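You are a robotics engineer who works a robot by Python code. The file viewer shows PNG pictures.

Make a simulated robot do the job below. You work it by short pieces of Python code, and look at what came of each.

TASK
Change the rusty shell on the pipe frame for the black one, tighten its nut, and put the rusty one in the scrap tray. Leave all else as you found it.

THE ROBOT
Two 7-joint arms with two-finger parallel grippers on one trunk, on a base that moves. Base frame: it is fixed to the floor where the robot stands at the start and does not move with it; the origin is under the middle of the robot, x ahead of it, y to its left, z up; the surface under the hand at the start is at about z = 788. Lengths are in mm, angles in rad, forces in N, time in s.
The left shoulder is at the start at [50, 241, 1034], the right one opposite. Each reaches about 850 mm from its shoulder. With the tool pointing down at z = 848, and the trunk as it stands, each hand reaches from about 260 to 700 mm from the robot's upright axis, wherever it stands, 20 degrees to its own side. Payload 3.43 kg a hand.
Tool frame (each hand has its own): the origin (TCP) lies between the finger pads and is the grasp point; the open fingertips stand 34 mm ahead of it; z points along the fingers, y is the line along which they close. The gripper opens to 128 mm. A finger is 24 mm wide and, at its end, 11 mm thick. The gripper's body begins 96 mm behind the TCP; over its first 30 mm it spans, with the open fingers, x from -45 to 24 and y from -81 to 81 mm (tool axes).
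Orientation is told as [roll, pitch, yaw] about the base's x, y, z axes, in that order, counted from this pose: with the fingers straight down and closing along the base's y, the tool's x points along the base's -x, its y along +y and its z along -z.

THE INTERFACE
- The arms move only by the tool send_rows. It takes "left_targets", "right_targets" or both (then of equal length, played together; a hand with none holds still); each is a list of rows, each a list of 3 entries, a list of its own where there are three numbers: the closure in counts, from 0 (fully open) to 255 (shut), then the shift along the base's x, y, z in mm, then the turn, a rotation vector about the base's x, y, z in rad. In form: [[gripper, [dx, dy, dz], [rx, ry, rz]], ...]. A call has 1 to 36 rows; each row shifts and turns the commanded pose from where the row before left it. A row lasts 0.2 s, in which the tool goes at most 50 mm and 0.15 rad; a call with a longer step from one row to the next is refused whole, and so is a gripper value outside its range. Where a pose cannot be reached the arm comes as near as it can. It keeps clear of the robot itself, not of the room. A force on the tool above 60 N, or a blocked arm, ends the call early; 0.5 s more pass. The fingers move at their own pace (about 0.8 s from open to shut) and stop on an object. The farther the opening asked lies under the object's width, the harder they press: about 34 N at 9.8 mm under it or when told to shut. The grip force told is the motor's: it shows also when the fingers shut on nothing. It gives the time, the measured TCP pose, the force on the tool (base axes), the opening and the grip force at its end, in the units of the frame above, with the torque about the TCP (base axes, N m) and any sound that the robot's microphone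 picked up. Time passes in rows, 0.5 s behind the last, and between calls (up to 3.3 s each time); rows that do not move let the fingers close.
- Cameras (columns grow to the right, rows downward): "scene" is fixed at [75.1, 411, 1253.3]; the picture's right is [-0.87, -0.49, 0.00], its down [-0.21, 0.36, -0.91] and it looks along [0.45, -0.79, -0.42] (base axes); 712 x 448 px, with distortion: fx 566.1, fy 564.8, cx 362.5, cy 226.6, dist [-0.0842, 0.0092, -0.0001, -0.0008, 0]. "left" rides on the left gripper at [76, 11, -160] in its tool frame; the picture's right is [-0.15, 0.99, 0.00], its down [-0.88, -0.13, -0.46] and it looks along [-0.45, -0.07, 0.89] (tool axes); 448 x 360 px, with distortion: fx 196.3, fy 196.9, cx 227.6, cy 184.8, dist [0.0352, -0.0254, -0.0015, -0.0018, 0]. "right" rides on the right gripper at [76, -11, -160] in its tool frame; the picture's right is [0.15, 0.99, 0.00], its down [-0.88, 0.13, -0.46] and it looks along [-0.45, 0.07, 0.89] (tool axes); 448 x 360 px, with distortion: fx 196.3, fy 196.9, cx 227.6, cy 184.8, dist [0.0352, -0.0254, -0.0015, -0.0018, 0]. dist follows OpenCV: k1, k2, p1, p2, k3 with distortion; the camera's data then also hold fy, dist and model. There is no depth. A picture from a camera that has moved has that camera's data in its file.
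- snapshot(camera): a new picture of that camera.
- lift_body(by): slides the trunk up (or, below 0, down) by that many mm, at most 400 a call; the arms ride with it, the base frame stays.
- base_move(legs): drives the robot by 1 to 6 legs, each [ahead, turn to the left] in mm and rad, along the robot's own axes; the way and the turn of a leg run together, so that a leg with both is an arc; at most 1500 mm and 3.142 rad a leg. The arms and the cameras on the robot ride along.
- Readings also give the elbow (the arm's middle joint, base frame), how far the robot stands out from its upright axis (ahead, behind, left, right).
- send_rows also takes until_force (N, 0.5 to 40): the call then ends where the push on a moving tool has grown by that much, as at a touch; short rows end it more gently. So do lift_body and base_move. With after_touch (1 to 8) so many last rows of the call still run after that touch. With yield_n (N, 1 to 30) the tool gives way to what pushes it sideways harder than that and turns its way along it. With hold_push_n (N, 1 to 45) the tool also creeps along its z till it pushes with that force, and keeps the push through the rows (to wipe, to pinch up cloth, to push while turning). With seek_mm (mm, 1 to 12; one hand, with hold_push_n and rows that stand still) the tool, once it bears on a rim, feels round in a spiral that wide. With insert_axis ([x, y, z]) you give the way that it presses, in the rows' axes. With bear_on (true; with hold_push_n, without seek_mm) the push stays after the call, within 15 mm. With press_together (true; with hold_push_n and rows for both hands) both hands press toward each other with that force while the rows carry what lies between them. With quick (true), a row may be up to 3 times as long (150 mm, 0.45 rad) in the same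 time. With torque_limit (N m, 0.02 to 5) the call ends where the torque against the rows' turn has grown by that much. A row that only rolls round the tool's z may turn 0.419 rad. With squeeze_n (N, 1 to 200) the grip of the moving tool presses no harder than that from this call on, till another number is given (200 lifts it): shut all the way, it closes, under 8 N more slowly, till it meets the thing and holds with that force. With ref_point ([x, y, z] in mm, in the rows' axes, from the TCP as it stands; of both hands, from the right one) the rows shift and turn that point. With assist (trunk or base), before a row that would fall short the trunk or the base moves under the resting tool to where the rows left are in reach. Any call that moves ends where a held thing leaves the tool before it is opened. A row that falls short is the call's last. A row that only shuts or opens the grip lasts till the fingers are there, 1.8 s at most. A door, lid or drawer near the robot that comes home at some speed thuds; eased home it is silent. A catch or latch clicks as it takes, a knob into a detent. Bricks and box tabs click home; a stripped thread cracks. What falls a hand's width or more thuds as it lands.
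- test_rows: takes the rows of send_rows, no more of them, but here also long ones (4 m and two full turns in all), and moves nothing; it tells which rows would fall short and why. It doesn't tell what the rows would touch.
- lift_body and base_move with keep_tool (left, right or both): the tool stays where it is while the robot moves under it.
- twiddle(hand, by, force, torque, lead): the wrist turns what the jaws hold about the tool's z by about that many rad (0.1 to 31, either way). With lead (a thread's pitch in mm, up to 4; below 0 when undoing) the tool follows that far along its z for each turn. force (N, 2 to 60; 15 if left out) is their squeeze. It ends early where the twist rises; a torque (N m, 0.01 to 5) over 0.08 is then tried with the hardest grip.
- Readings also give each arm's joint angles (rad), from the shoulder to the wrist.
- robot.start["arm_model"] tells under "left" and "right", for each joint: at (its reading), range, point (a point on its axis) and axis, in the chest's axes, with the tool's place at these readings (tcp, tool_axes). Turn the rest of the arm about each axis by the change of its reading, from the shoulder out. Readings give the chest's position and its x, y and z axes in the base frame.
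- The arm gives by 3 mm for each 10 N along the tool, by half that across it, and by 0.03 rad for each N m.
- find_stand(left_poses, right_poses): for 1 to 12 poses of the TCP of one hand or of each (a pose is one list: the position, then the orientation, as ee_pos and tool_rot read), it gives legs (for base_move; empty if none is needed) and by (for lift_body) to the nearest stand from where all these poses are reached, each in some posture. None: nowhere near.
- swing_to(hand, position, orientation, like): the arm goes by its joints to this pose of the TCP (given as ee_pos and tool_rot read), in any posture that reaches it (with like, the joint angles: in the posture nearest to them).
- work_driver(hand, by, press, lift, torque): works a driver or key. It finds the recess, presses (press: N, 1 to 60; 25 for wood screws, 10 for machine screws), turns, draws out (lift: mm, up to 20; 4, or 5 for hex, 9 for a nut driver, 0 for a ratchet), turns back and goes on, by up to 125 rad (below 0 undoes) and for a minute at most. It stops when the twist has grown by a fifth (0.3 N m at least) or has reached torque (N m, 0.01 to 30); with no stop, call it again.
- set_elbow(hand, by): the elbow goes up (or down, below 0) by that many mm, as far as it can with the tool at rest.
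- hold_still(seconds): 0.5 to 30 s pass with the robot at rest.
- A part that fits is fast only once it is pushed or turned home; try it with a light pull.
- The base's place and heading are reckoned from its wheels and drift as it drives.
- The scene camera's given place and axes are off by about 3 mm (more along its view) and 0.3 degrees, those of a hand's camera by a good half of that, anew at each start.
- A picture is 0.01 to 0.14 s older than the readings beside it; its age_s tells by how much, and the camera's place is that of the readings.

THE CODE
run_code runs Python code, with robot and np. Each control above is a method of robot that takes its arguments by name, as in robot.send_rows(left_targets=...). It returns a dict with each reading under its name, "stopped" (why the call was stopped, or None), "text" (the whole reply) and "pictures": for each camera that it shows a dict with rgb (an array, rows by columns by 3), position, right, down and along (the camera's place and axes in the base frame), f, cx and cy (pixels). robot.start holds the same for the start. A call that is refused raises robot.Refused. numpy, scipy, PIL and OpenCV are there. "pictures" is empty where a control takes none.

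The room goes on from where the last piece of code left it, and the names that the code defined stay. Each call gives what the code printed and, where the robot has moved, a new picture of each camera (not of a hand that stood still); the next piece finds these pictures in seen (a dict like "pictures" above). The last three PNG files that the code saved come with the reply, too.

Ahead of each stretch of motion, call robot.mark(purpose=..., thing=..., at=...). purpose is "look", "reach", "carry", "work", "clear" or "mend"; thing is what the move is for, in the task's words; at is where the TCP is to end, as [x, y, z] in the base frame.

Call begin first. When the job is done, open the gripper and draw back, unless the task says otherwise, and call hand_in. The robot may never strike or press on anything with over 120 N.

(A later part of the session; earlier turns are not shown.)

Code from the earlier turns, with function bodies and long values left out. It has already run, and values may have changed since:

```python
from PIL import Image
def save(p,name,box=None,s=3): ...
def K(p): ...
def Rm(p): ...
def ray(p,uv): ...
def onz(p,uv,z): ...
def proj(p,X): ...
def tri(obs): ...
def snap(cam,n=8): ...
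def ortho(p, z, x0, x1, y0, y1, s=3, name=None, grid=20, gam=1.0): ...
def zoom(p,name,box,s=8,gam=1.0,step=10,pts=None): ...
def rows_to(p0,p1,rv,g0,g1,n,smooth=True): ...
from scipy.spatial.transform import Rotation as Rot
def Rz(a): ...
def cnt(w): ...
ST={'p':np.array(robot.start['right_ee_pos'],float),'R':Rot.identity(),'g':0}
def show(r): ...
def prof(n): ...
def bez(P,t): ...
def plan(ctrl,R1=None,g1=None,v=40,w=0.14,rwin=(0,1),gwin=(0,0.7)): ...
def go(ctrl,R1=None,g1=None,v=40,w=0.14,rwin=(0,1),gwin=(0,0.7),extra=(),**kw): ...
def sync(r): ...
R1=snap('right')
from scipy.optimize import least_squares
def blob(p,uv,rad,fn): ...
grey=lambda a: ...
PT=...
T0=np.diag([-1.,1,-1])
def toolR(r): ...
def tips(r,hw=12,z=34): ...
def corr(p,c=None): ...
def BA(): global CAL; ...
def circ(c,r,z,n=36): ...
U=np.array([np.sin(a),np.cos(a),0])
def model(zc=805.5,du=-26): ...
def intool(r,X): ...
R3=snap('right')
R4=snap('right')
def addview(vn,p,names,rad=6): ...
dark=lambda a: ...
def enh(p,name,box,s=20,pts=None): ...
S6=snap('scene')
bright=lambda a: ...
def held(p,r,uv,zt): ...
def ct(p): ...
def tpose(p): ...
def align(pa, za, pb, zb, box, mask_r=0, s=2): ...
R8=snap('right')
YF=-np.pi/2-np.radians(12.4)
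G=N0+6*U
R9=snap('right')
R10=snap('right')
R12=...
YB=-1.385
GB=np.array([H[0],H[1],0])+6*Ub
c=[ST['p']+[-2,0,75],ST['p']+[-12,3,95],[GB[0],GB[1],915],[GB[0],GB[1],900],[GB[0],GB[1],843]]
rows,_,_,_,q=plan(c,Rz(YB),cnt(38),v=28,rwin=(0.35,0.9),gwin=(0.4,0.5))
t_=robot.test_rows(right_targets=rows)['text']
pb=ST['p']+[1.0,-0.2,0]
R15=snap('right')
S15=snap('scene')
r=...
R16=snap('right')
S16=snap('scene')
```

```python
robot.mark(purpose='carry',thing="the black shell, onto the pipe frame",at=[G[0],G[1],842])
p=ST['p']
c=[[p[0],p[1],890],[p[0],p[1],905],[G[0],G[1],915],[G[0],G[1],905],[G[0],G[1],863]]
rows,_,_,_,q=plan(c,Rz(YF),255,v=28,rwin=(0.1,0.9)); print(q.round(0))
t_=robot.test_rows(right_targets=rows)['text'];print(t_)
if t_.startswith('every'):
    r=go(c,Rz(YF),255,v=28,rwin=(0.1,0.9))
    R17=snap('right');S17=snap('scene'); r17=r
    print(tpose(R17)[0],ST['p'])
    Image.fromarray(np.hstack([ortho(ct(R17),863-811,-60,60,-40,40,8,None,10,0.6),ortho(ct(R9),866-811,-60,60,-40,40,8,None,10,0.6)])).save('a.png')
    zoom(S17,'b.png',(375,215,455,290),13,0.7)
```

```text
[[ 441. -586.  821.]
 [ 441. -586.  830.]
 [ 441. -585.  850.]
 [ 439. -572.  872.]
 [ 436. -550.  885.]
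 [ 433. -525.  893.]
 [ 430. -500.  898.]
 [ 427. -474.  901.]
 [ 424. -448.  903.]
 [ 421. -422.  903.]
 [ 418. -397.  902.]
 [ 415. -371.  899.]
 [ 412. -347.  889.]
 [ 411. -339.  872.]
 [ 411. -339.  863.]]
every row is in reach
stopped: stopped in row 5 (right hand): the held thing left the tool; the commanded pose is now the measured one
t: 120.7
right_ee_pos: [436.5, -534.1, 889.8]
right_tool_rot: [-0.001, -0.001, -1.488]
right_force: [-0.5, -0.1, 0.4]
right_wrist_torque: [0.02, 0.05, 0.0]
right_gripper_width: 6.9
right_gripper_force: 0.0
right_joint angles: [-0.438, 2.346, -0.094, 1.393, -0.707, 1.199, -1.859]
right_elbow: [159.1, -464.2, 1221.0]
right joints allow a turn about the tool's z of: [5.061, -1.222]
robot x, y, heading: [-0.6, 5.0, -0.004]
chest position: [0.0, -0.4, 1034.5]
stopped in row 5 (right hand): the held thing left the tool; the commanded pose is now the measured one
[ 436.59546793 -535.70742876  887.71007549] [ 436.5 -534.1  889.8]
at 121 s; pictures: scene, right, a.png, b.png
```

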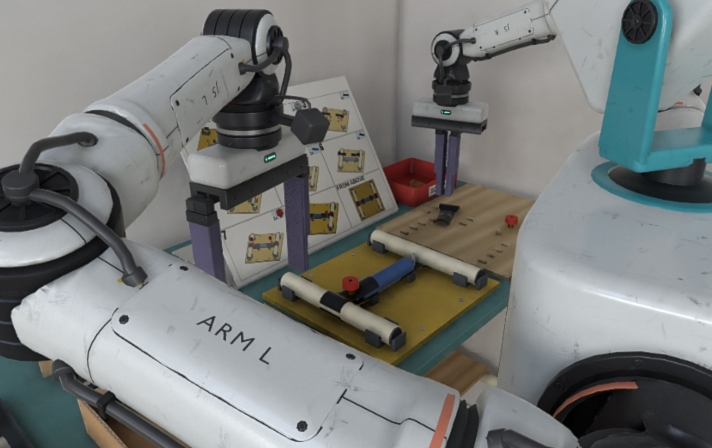

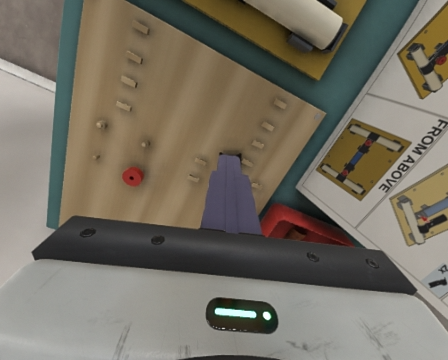

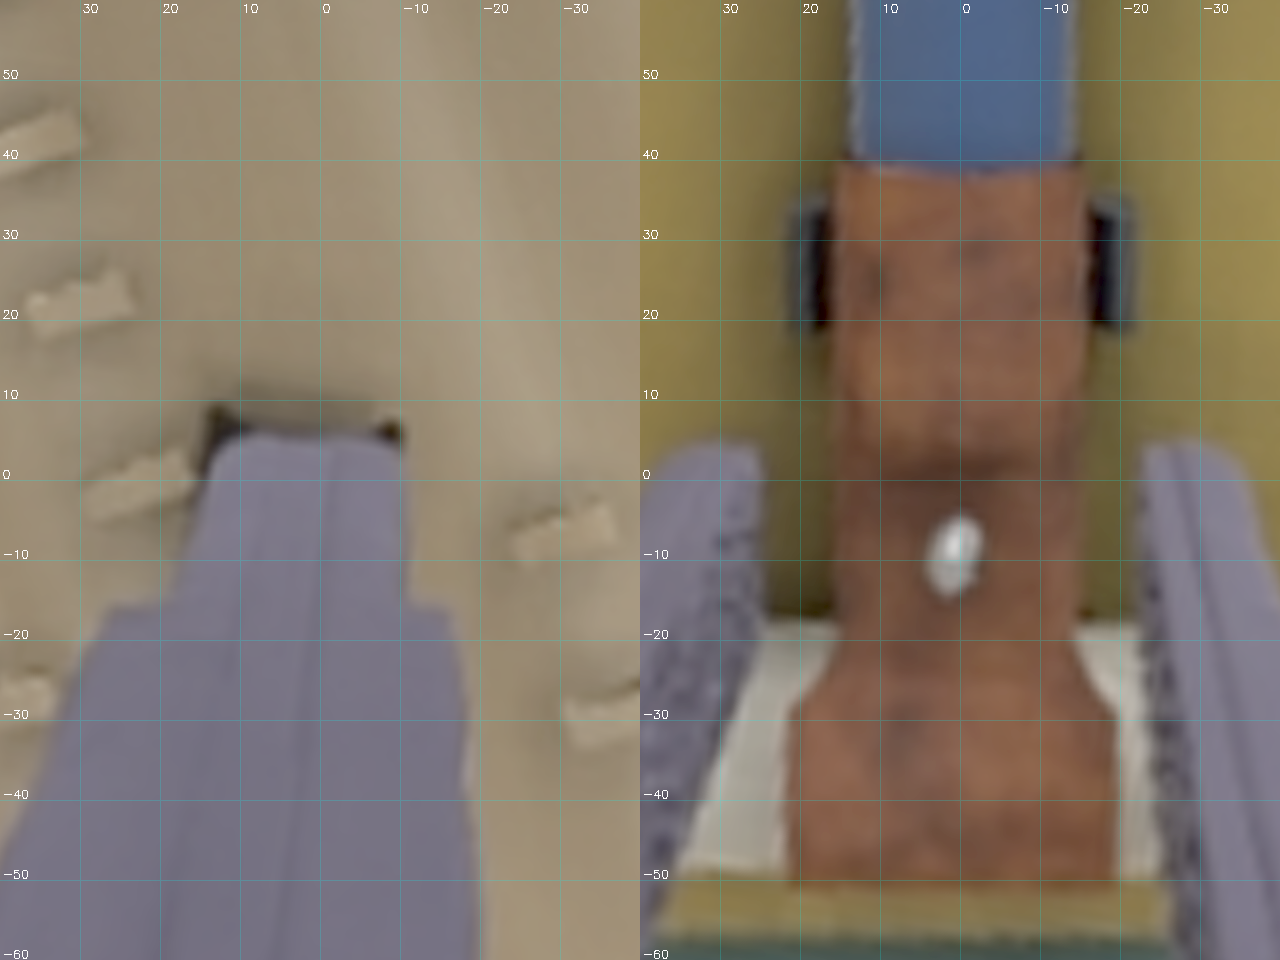

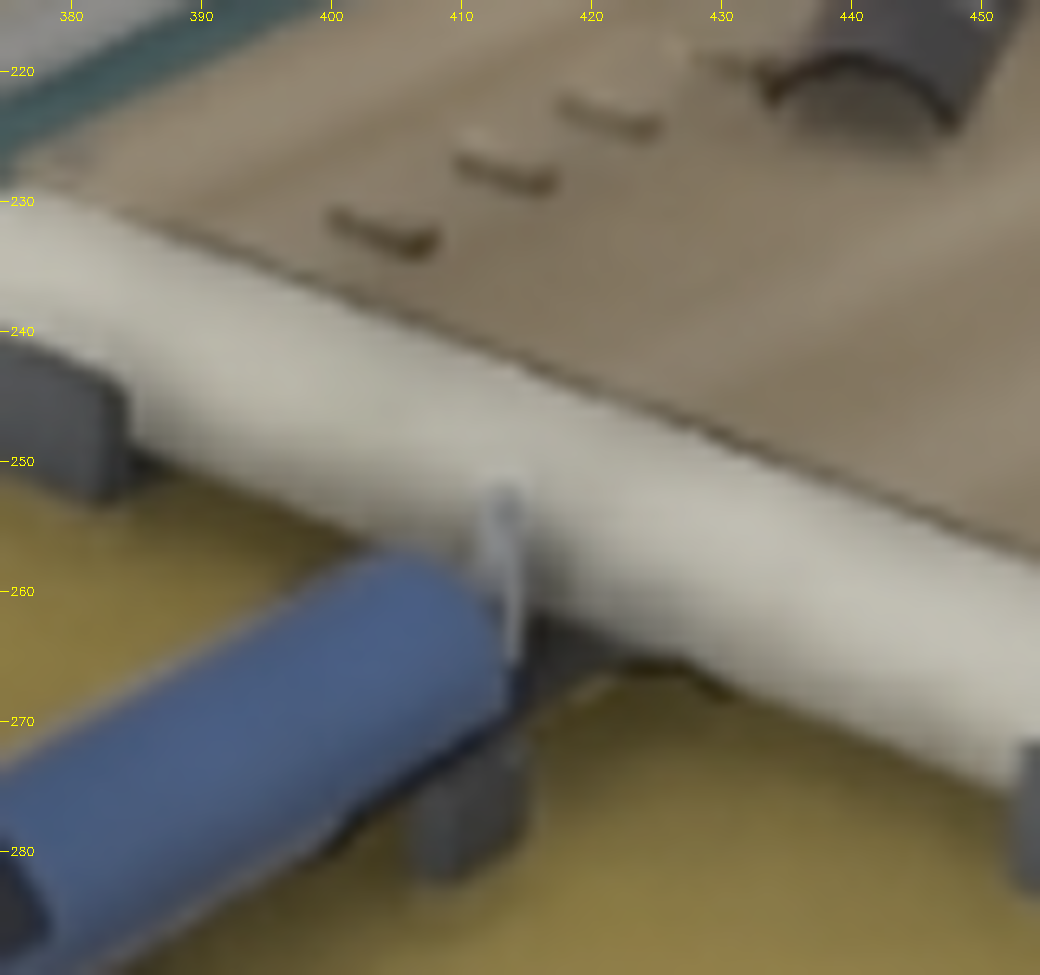

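```python
c1=tri([(corr(R17),proj(ct(R17),[[7,-10,52]])[0]),(corr(S17),(448.3,224.3))]);c2=tri([(corr(R17),proj(ct(R17),[[9.3,14,52]])[0]),(corr(S17),(433.3,222.6))]);print(c1,c2)
A=ortho(corr(S17),791.7,400,500,-660,-530,5,None,10,0.5);B=ortho(corr(S6),791.7,400,500,-660,-530,5,None,10,0.5)
Image.fromarray(np.hstack([A,B])).save('a.png')
zoom(R12,'b.png',(0,10,120,140),8,0.55)
zoom(R8,'c.png',(275,140,385,235),10,0.55)
```

```text
(array([ 426.9, -545. ,  788. ]), [0.7, 0.7]) (array([ 456.3, -539.9,  787. ]), [0.5, 0.5])
at 121 s; pictures: a.png, b.png, c.png
```

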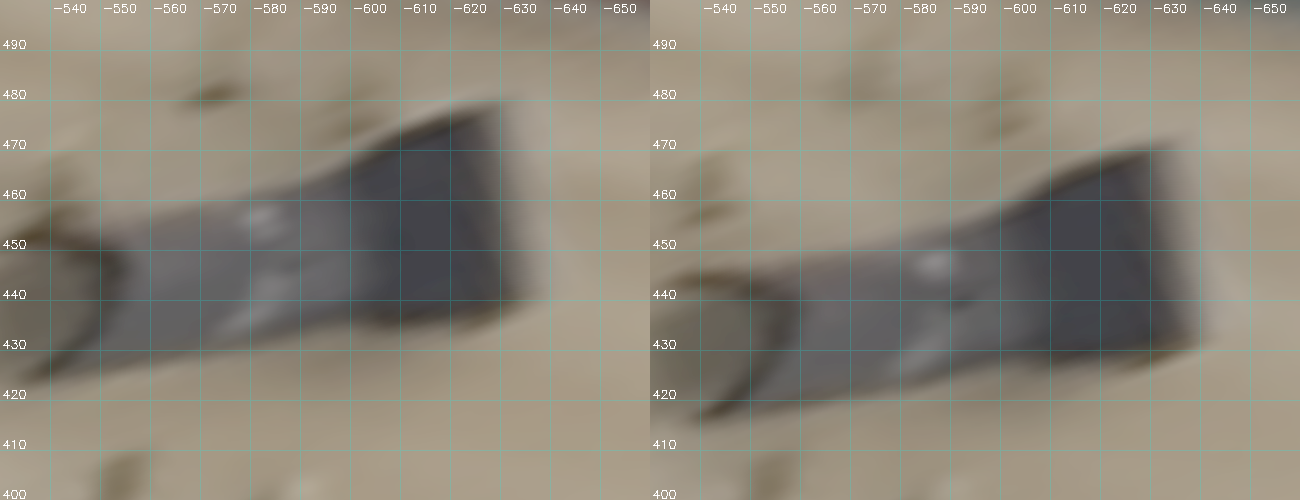

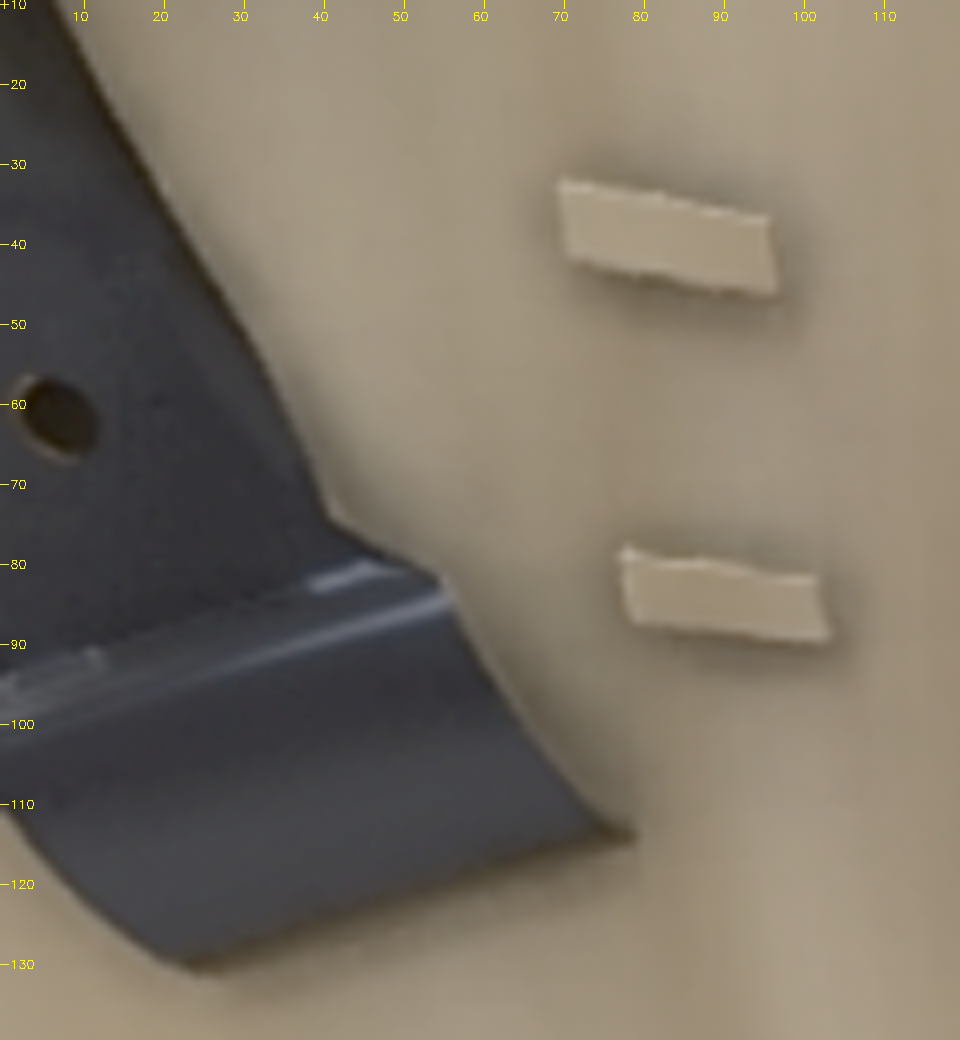

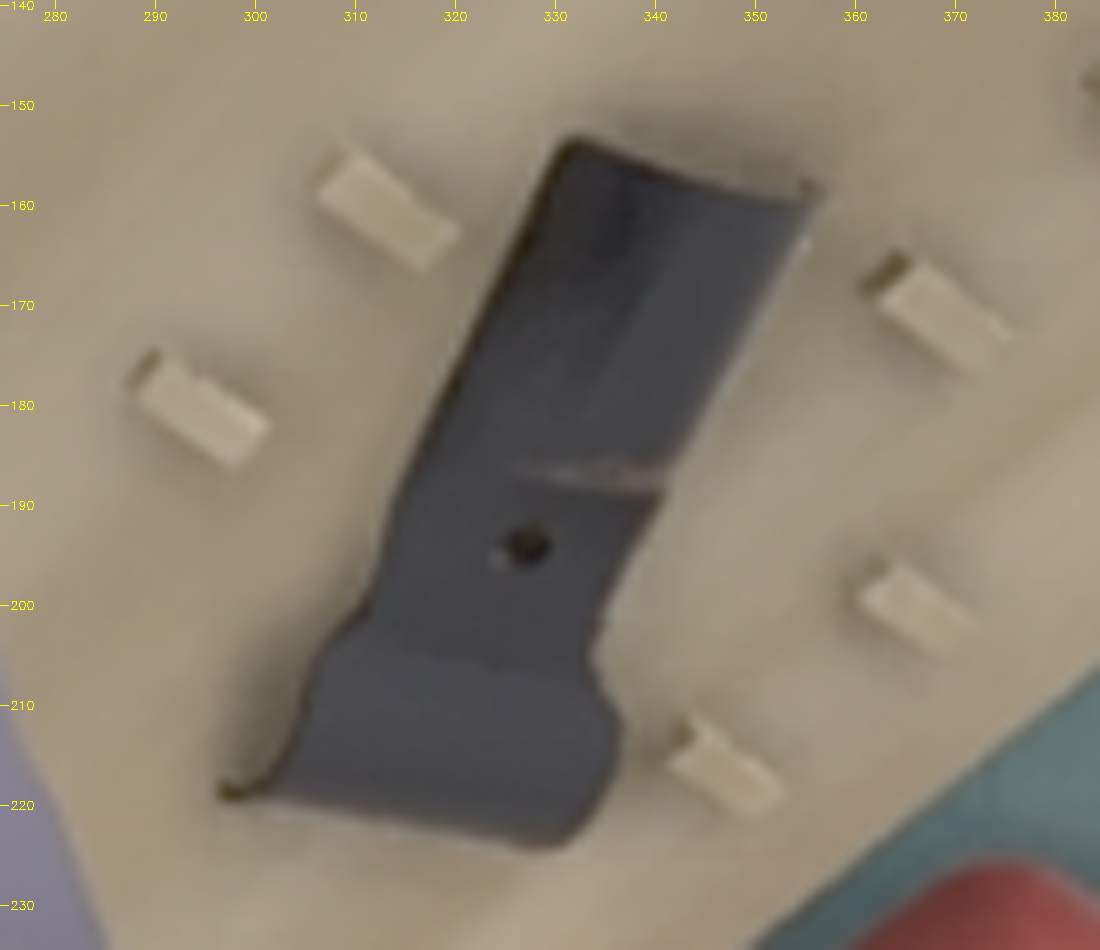

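```python
robot.mark(purpose='mend',thing="the black shell, gripped anew across its hook end",at=[455.5,-618,826.5])
ST['p']=np.array([436.5,-534.9,888.7]); ST['g']=cnt(52)
r=go([[452,-605,885],[455.5,-618,875],[455.5,-618,842]],Rz(-1.39),cnt(52),v=22)
R18=snap('right');S18=snap('scene'); r18=r
print(tpose(R18)[0],ST['p'])
zz=(tpose(R18)[0][2]+r['right_ee_pos'][2]+842)/3
ortho(ct(R18),zz-790,-30,90,-45,45,9,'a.png',10,0.6)
zoom(S18,'b.png',(415,175,485,245),14,0.7)
```

```text
stopped: None
t: 122.8
right_ee_pos: [455.4, -619.6, 842.8]
right_tool_rot: [-0.001, -0.002, -1.393]
right_force: [0.4, -0.4, -0.2]
right_wrist_torque: [0.0, -0.03, 0.03]
right_gripper_width: 52.5
right_gripper_force: 0.0
right_joint angles: [-0.777, 2.238, 0.059, 0.983, -0.686, 1.255, -2.189]
right_elbow: [201.6, -484.2, 1157.3]
right joints allow a turn about the tool's z of: [5.411, -0.873]
robot x, y, heading: [-0.6, 5.0, -0.004]
chest position: [0.1, -0.5, 1034.5]
[ 456.37764812 -619.58294667  842.36226598] [ 455.5 -618.   842. ]
at 123 s; pictures: scene, right, a.png, b.png
```

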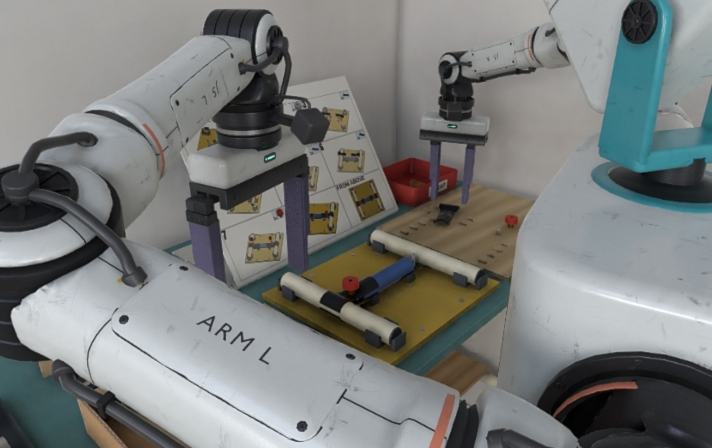

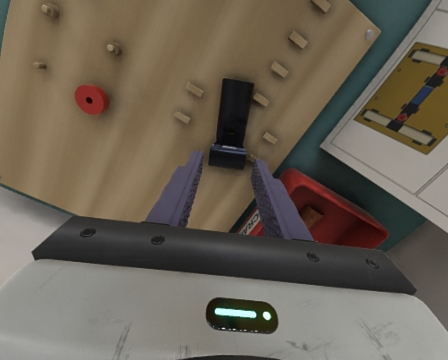

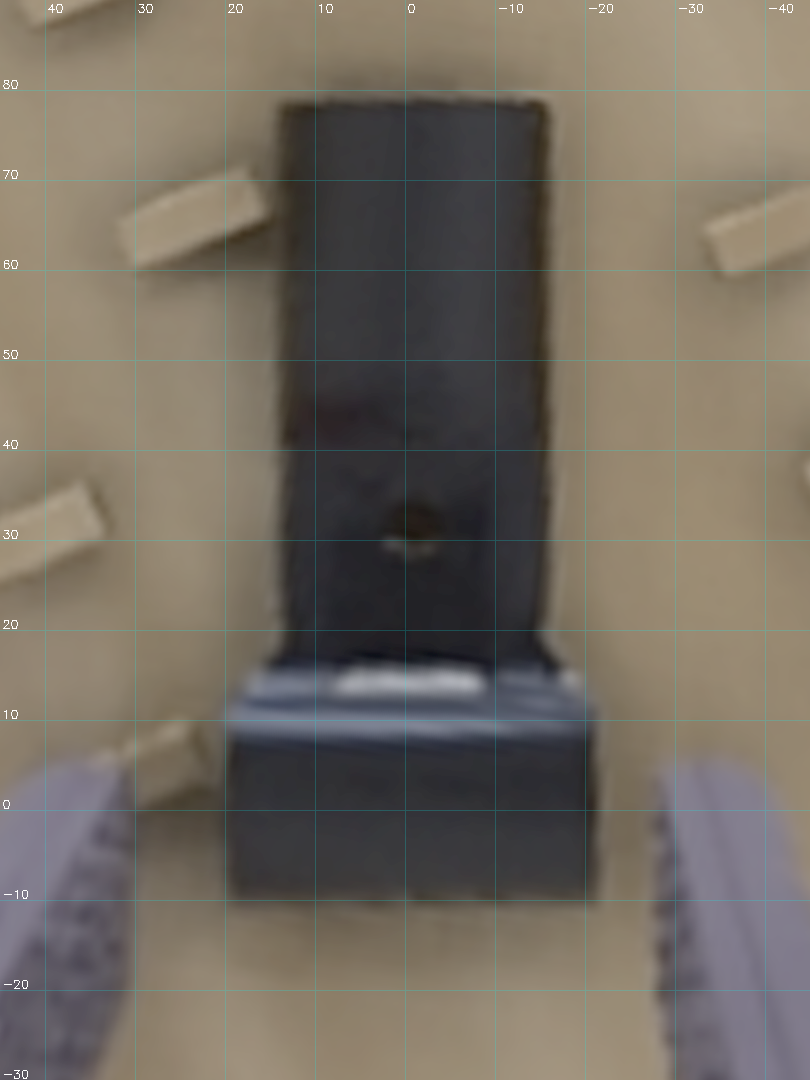

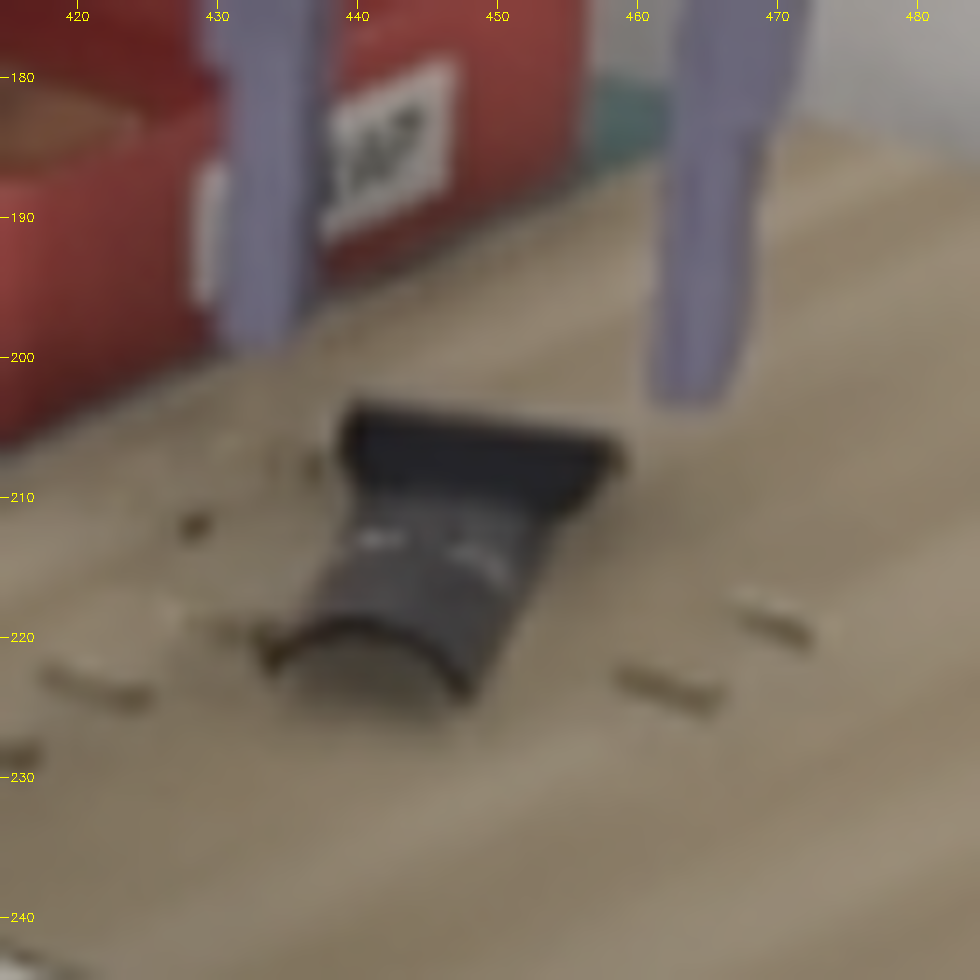

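```python
pb=ST['p']+[-1.35,1.8,0]
r=go([[pb[0],pb[1],835],[pb[0],pb[1],825.6]],None,None,v=3.5,until_force=3)
if r['stopped']: first=[0,0,0.4]
else: first=[0,0,0]
r=robot.send_rows(right_targets=[[255,first,[0,0,0]],[255,[0,0,0],[0,0,0]]] if r['stopped'] else [[255,[0,0,0],[0,0,0]]],squeeze_n=22); show(r); ST['g']=255
R19=snap('right');S19=snap('scene'); r19=r
print(tpose(R19)[0])
ortho(ct(R19),36,-30,90,-45,45,9,'a.png',10,0.6)
zoom(S19,'b.png',(420,185,480,235),16,0.7)
```

```text
stopped: None
t: 124.5
right_ee_pos: [453.2, -616.2, 826.1]
right_tool_rot: [0.0, -0.002, -1.396]
right_force: [-0.6, -0.9, 0.1]
right_wrist_torque: [-0.01, 0.0, 0.0]
right_gripper_width: 52.5
right_gripper_force: 0.0
right_joint angles: [-0.785, 2.225, 0.054, 1.023, -0.696, 1.21, -2.171]
right_elbow: [197.8, -486.2, 1152.2]
right joints allow a turn about the tool's z of: [5.411, -0.873]
robot x, y, heading: [-0.6, 5.0, -0.004]
chest position: [0.0, -0.5, 1034.5]
stopped: None
t: 125.6
right_ee_pos: [453.3, -616.0, 826.1]
right_tool_rot: [0.0, -0.003, -1.394]
right_force: [-0.3, -0.3, 0.0]
right_mean force: [-0.24, -0.03, 0.51]
right_wrist_torque: [0.0, -0.01, -0.01]
right_gripper_width: 40.0
right_gripper_force: 20.5
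right_joint angles: [-0.784, 2.227, 0.052, 1.025, -0.696, 1.21, -2.171]
right_elbow: [197.8, -486.2, 1152.2]
right joints allow a turn about the tool's z of: [5.411, -0.873]
robot x, y, heading: [-0.6, 5.0, -0.004]
chest position: [0.1, -0.5, 1034.5]
[ 453.10999909 -615.6456596   825.63521067]
at 126 s; pictures: scene, right, a.png, b.png
```

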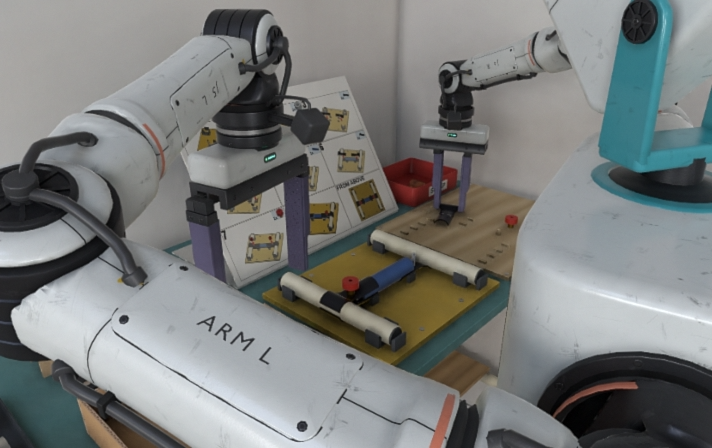

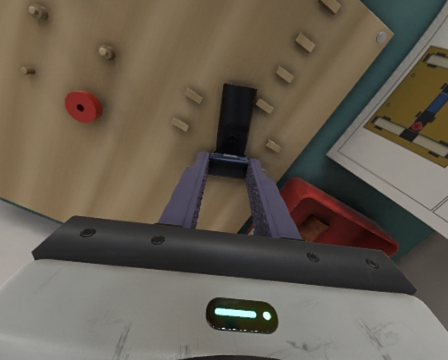

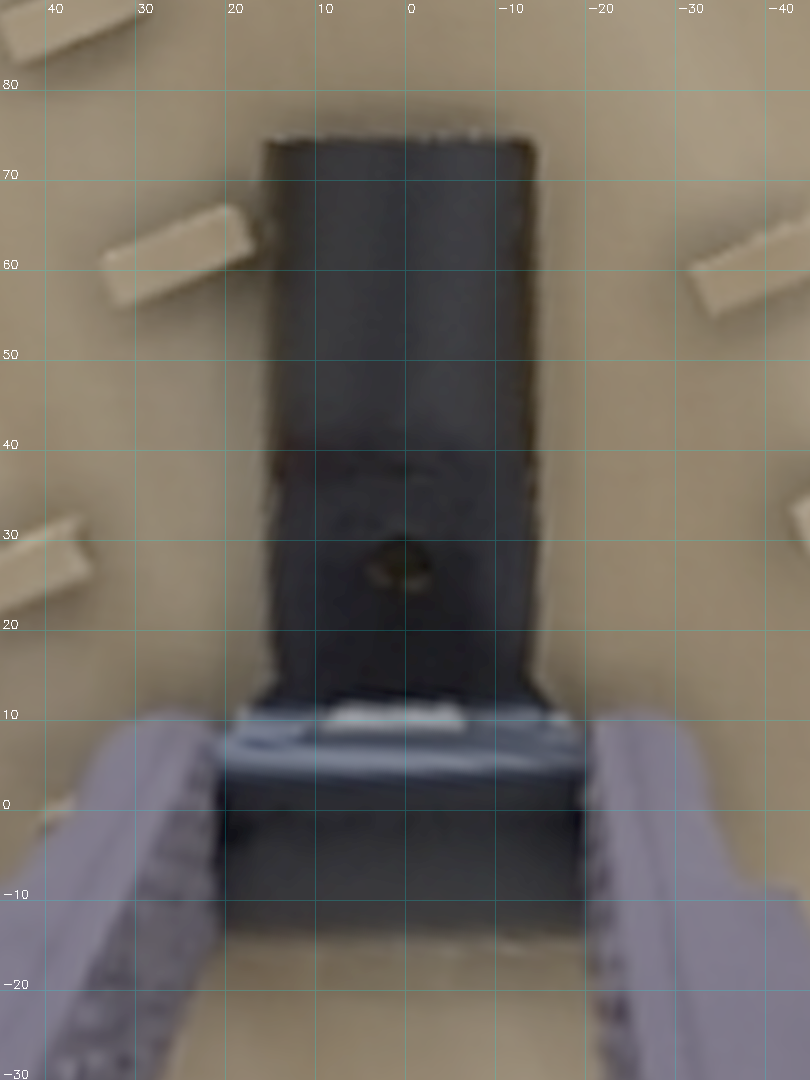

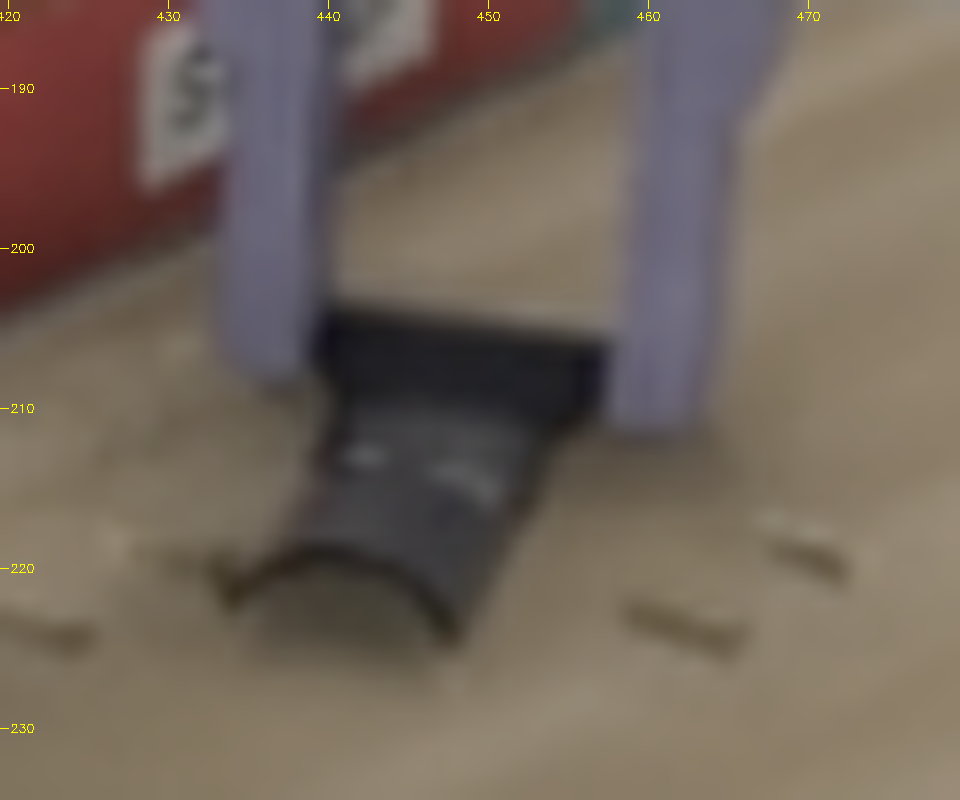

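```python
BOLT=np.array([410.1,-345.3,0]); G2=BOLT-28*U
robot.mark(purpose='carry',thing="the black shell, onto the pipe frame",at=[G2[0],G2[1],852.5])
ST['p']=np.array([453.5,-616,825.7]); p=ST['p'].copy()
r=go([[p[0],p[1],842]],None,255,v=7)
R20=snap('right',4)
ortho(ct(R20),36,-30,90,-45,45,9,'c.png',10,0.6)
def tail(p):
    A=ortho(ct(p),36,60,90,-6,6,4,None,0).mean(-1).mean(1); th=(A[:20].mean()+A[-30:].mean())/2; return 90-np.argmax(A<th)/4
print(tail(R19),tail(R20))
if not r['stopped'] and abs(r['right_gripper_width']-40)<0.7 and abs(tail(R19)-tail(R20))<1.5:
    c=[[p[0],p[1],900],[p[0],p[1],905],[G2[0],G2[1],915],[G2[0],G2[1],905],[G2[0],G2[1],868]]
    r=go(c,Rz(YF),255,v=26,rwin=(0.05,0.9))
    R21=snap('right');S21=snap('scene'); r21=r
    print(tpose(R21)[0],ST['p'])
    ortho(ct(R21),36,-30,100,-45,45,9,'a.png',10,0.6)
    zoom(S21,'b.png',(375,215,455,290),13,0.7)
```

```text
stopped: None
t: 126.8
right_ee_pos: [453.4, -617.0, 843.7]
right_tool_rot: [-0.001, -0.004, -1.394]
right_force: [0.3, 0.2, -0.5]
right_wrist_torque: [-0.06, 0.0, -0.02]
right_gripper_width: 40.0
right_gripper_force: 20.4
right_joint angles: [-0.75, 2.234, 0.047, 1.016, -0.698, 1.244, -2.171]
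right_elbow: [192.7, -485.5, 1160.7]
right joints allow a turn about the tool's z of: [5.411, -0.873]
robot x, y, heading: [-0.6, 5.0, -0.004]
chest position: [0.1, -0.5, 1034.5]
75.25 74.75
stopped: None
t: 130.1
right_ee_pos: [404.7, -373.9, 870.0]
right_tool_rot: [0.0, 0.0, -1.785]
right_force: [-0.1, -0.7, -0.8]
right_wrist_torque: [-0.05, 0.02, -0.02]
right_gripper_width: 40.0
right_gripper_force: 20.6
right_joint angles: [-0.374, 2.293, 0.197, 1.909, -0.981, 1.145, -0.935]
right_elbow: [141.8, -472.1, 1219.4]
right joints allow a turn about the tool's z of: [4.014, -2.094]
robot x, y, heading: [-0.6, 5.0, -0.004]
chest position: [0.1, -0.5, 1034.4]
[ 404.38735909 -373.91430582  869.89971513] [ 404.13514918 -372.65727608  868.        ]
at 130 s; pictures: scene, right, c.png, a.png, b.png
```

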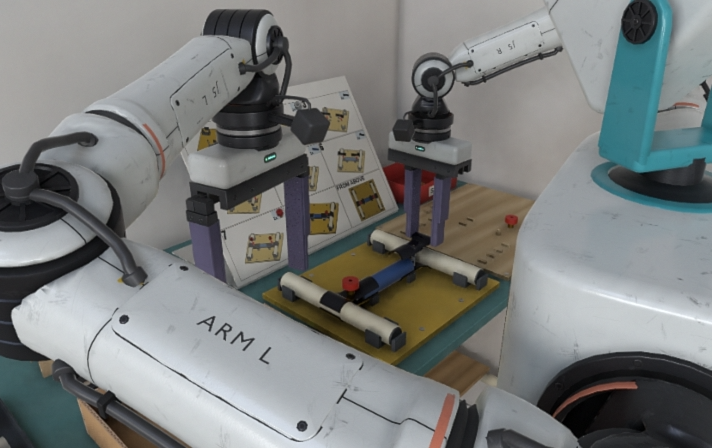

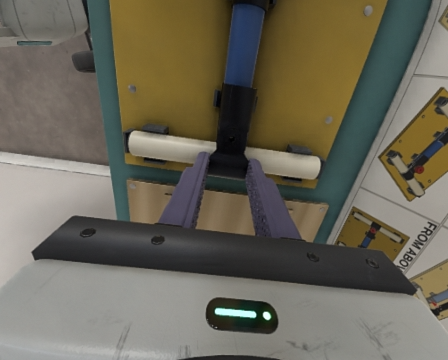

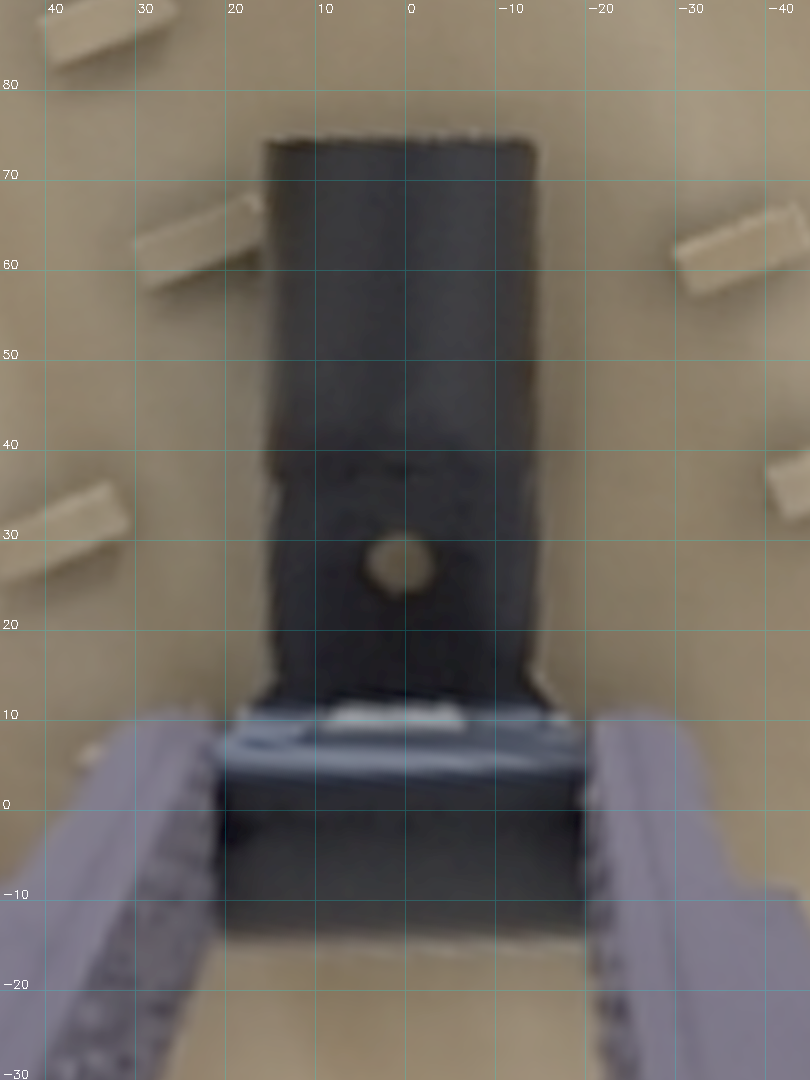

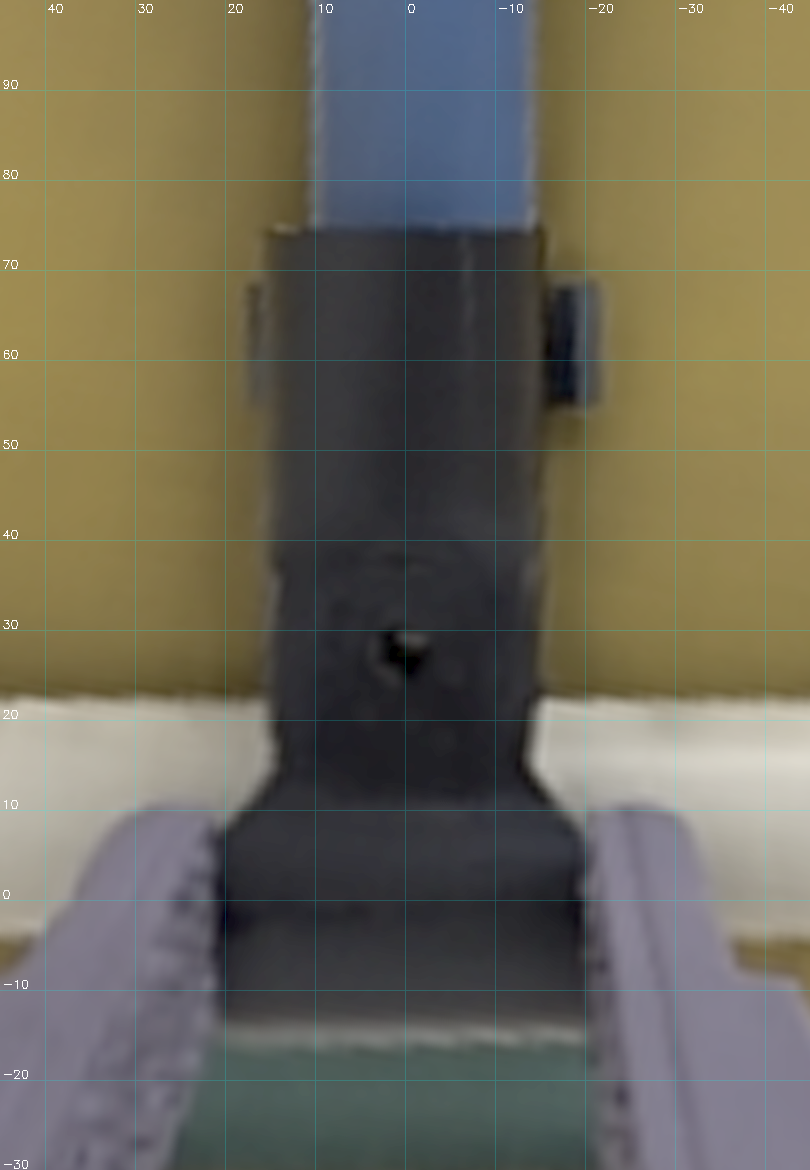

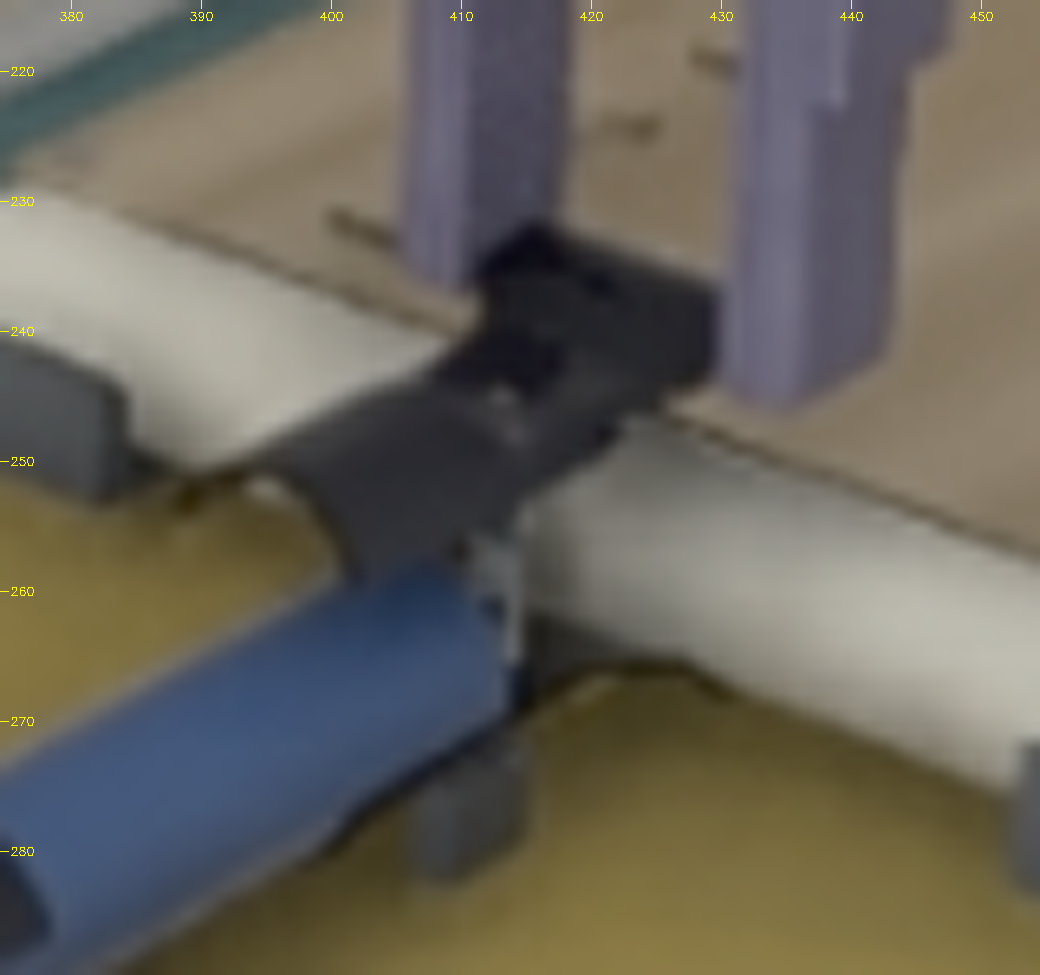

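```python
def locate(p,names=('sNR','sNL','sFR','sFL'),verbose=True):
    t0,R0_=tpose(p); ob=[]
    for n in names:
        uv=proj(corr(p),PT[n])[0]
        if 8<uv[0]<440 and 7<uv[1]<208:
            b=blob(p,uv,7 if uv[1]<100 else 6,grey)
            if np.hypot(*(uv-b))<4: ob.append((n,np.array(b)))
    c=ct(p)
    def res(x):
        R=Rot.from_rotvec(x[3:]).as_matrix()@R0_; t=t0+x[:3]
        return np.concatenate([(proj(c,R.T@(PT[n]-t))[0]-b)/0.15 for n,b in ob]+[x[:3]/0.9,x[3:]/0.0012])
    s=least_squares(res,np.zeros(6)); R=Rot.from_rotvec(s.x[3:]).as_matrix()@R0_; t=t0+s.x[:3]
    if verbose: print([n for n,b in ob],t.round(2),Rot.from_matrix(R@T0).as_euler('xyz').round(4),round(2*s.cost,1))
    return t,R
def cam_at(p,t,R):
    c=ct(p); q=dict(c); q['position']=t+R@c['position']
    for k in('right','down','along'): q[k]=R@c[k]
    return q
C9=cam_at(R9,*locate(R9)); C10=cam_at(R10,*locate(R10)); C1=cam_at(R1,*locate(R1));C3=cam_at(R3,*locate(R3));C4=cam_at(R4,*locate(R4)); t21,Rt21=locate(R21); C21=cam_at(R21,t21,Rt21)
print('nut',onz(C1,(228.45,157.8),835.1),onz(C3,blob(R3,(227.4,170.4),4,dark),835.3),onz(C4,blob(R4,(227.6,168.9),4,dark),838.3))
b9=onz(C9,(226.75,165.85),817);b10=onz(C10,(226.3,175.7),817); print('bolt mid',b9,b10)
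h11=onz(C10,(226.3,174.5),811.8); print('rusty hole',h11)
hp=blob(R20,proj(ct(R20),[27.5,0.5,36])[0],5.5,bright); hole_t=onz(ct(R20),hp,35.2); print('hole in tool',hole_t)
for b in (b9,b10,h11): print(Rt21.T@(b-t21))
Image.fromarray(np.hstack([ortho(C,804.5,370,460,-400,-280,6,None,10,0.6) for C in (C9,C21)])).save('a.png')
```

```text
['sNR', 'sNL', 'sFR', 'sFL'] [ 410.92 -338.32  865.08] [ 9.0000e-04  3.0000e-04 -1.7923e+00] 5.9
['sNR', 'sFR', 'sFL'] [ 411.23 -338.82  837.38] [-1.0000e-03  1.5000e-03 -1.7853e+00] 3.4
['sNR', 'sNL', 'sFR', 'sFL'] [ 408.57 -345.64  889.09] [-0.0035  0.0025 -1.7816] 2.9
['sNR', 'sNL'] [ 409.15 -345.24  857.27] [-2.000e-04  2.100e-03 -2.478e-01] 3.4
['sNR', 'sNL'] [ 410.01 -345.57  861.18] [ 0.0038 -0.0106 -0.0942] 1.2
['sNR', 'sFR', 'sFL'] [ 404.34 -373.16  869.22] [ 6.0000e-04  1.3000e-03 -1.7872e+00] 2.1
nut [ 409.69883304 -344.57601868  835.1       ] [ 410.21694544 -345.28858194  835.3       ] [ 410.24940795 -345.29275231  838.3       ]
bolt mid [ 409.74475515 -344.70689093  817.        ] [ 409.67418374 -344.69273732  817.        ]
rusty hole [ 409.57602934 -345.70259355  811.8       ]
hole in tool [27.94247468  0.61274377 35.2       ]
[28.8787663  -0.85765163 52.25542098]
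[28.87743867 -0.92961609 52.25537585]
[27.86324058 -0.81180735 57.45412254]
at 130 s; pictures: a.png
```

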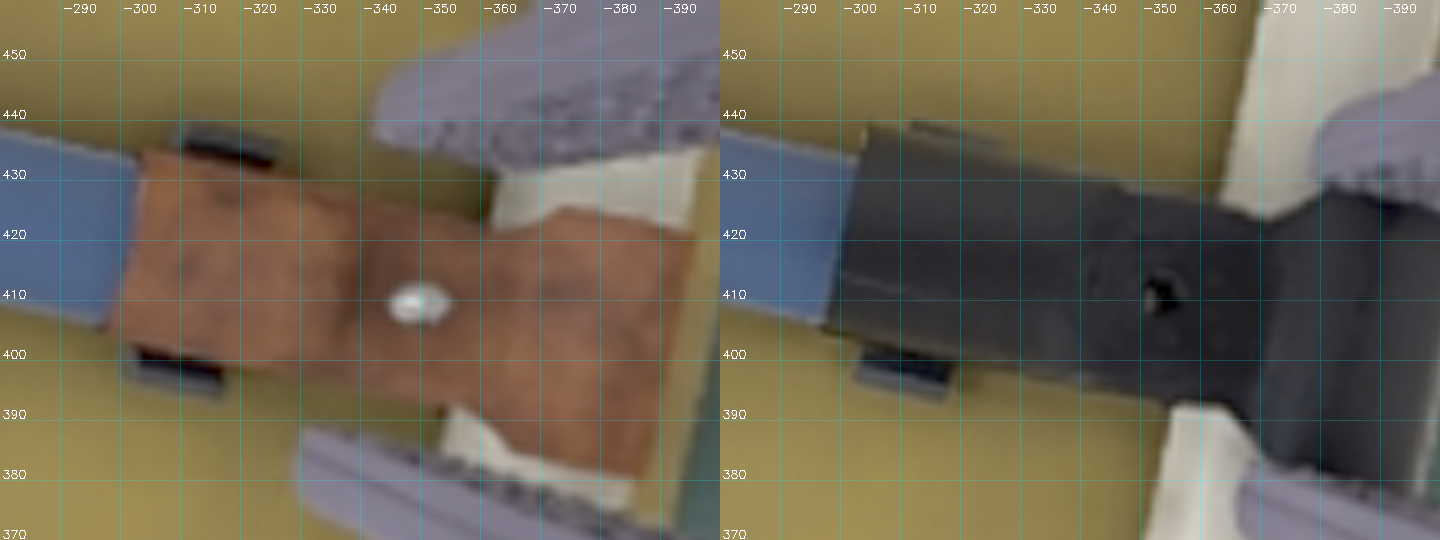

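```python
BOLT=np.array([409.7,-344.85,821.3])
r=go([ST['p']+[-1.3,1.0,-3],ST['p']+[-1.3,1.0,-8.5]],None,255,v=3.5,until_force=3)
R22=snap('right');S22=snap('scene'); r22=r
t22,Rt22=locate(R22); print('bolt in tool',Rt22.T@(BOLT-t22))
Image.fromarray(np.hstack([ortho(ct(p_),36,15,41,-13,13,24,None,2,0.45) for p_ in (R20,R22)])).save('a.png')
zoom(S22,'b.png',(375,215,455,290),13,0.7)
```

```text
stopped: None
t: 131.4
right_ee_pos: [403.1, -371.8, 861.3]
right_tool_rot: [0.0, 0.0, -1.785]
right_force: [-0.2, 0.3, -0.2]
right_wrist_torque: [-0.02, -0.05, 0.01]
right_gripper_width: 40.0
right_gripper_force: 19.9
right_joint angles: [-0.387, 2.292, 0.19, 1.925, -0.995, 1.119, -0.923]
right_elbow: [145.5, -470.6, 1220.1]
right joints allow a turn about the tool's z of: [4.014, -2.094]
robot x, y, heading: [-0.6, 5.0, -0.004]
chest position: [0.1, -0.5, 1034.4]
['sNR', 'sFR', 'sFL'] [ 402.8  -371.29  860.37] [ 5.0000e-04  1.0000e-04 -1.7863e+00] 2.8
bolt in tool [27.2958414   1.06478049 39.07244099]
at 131 s; pictures: scene, right, a.png, b.png
```

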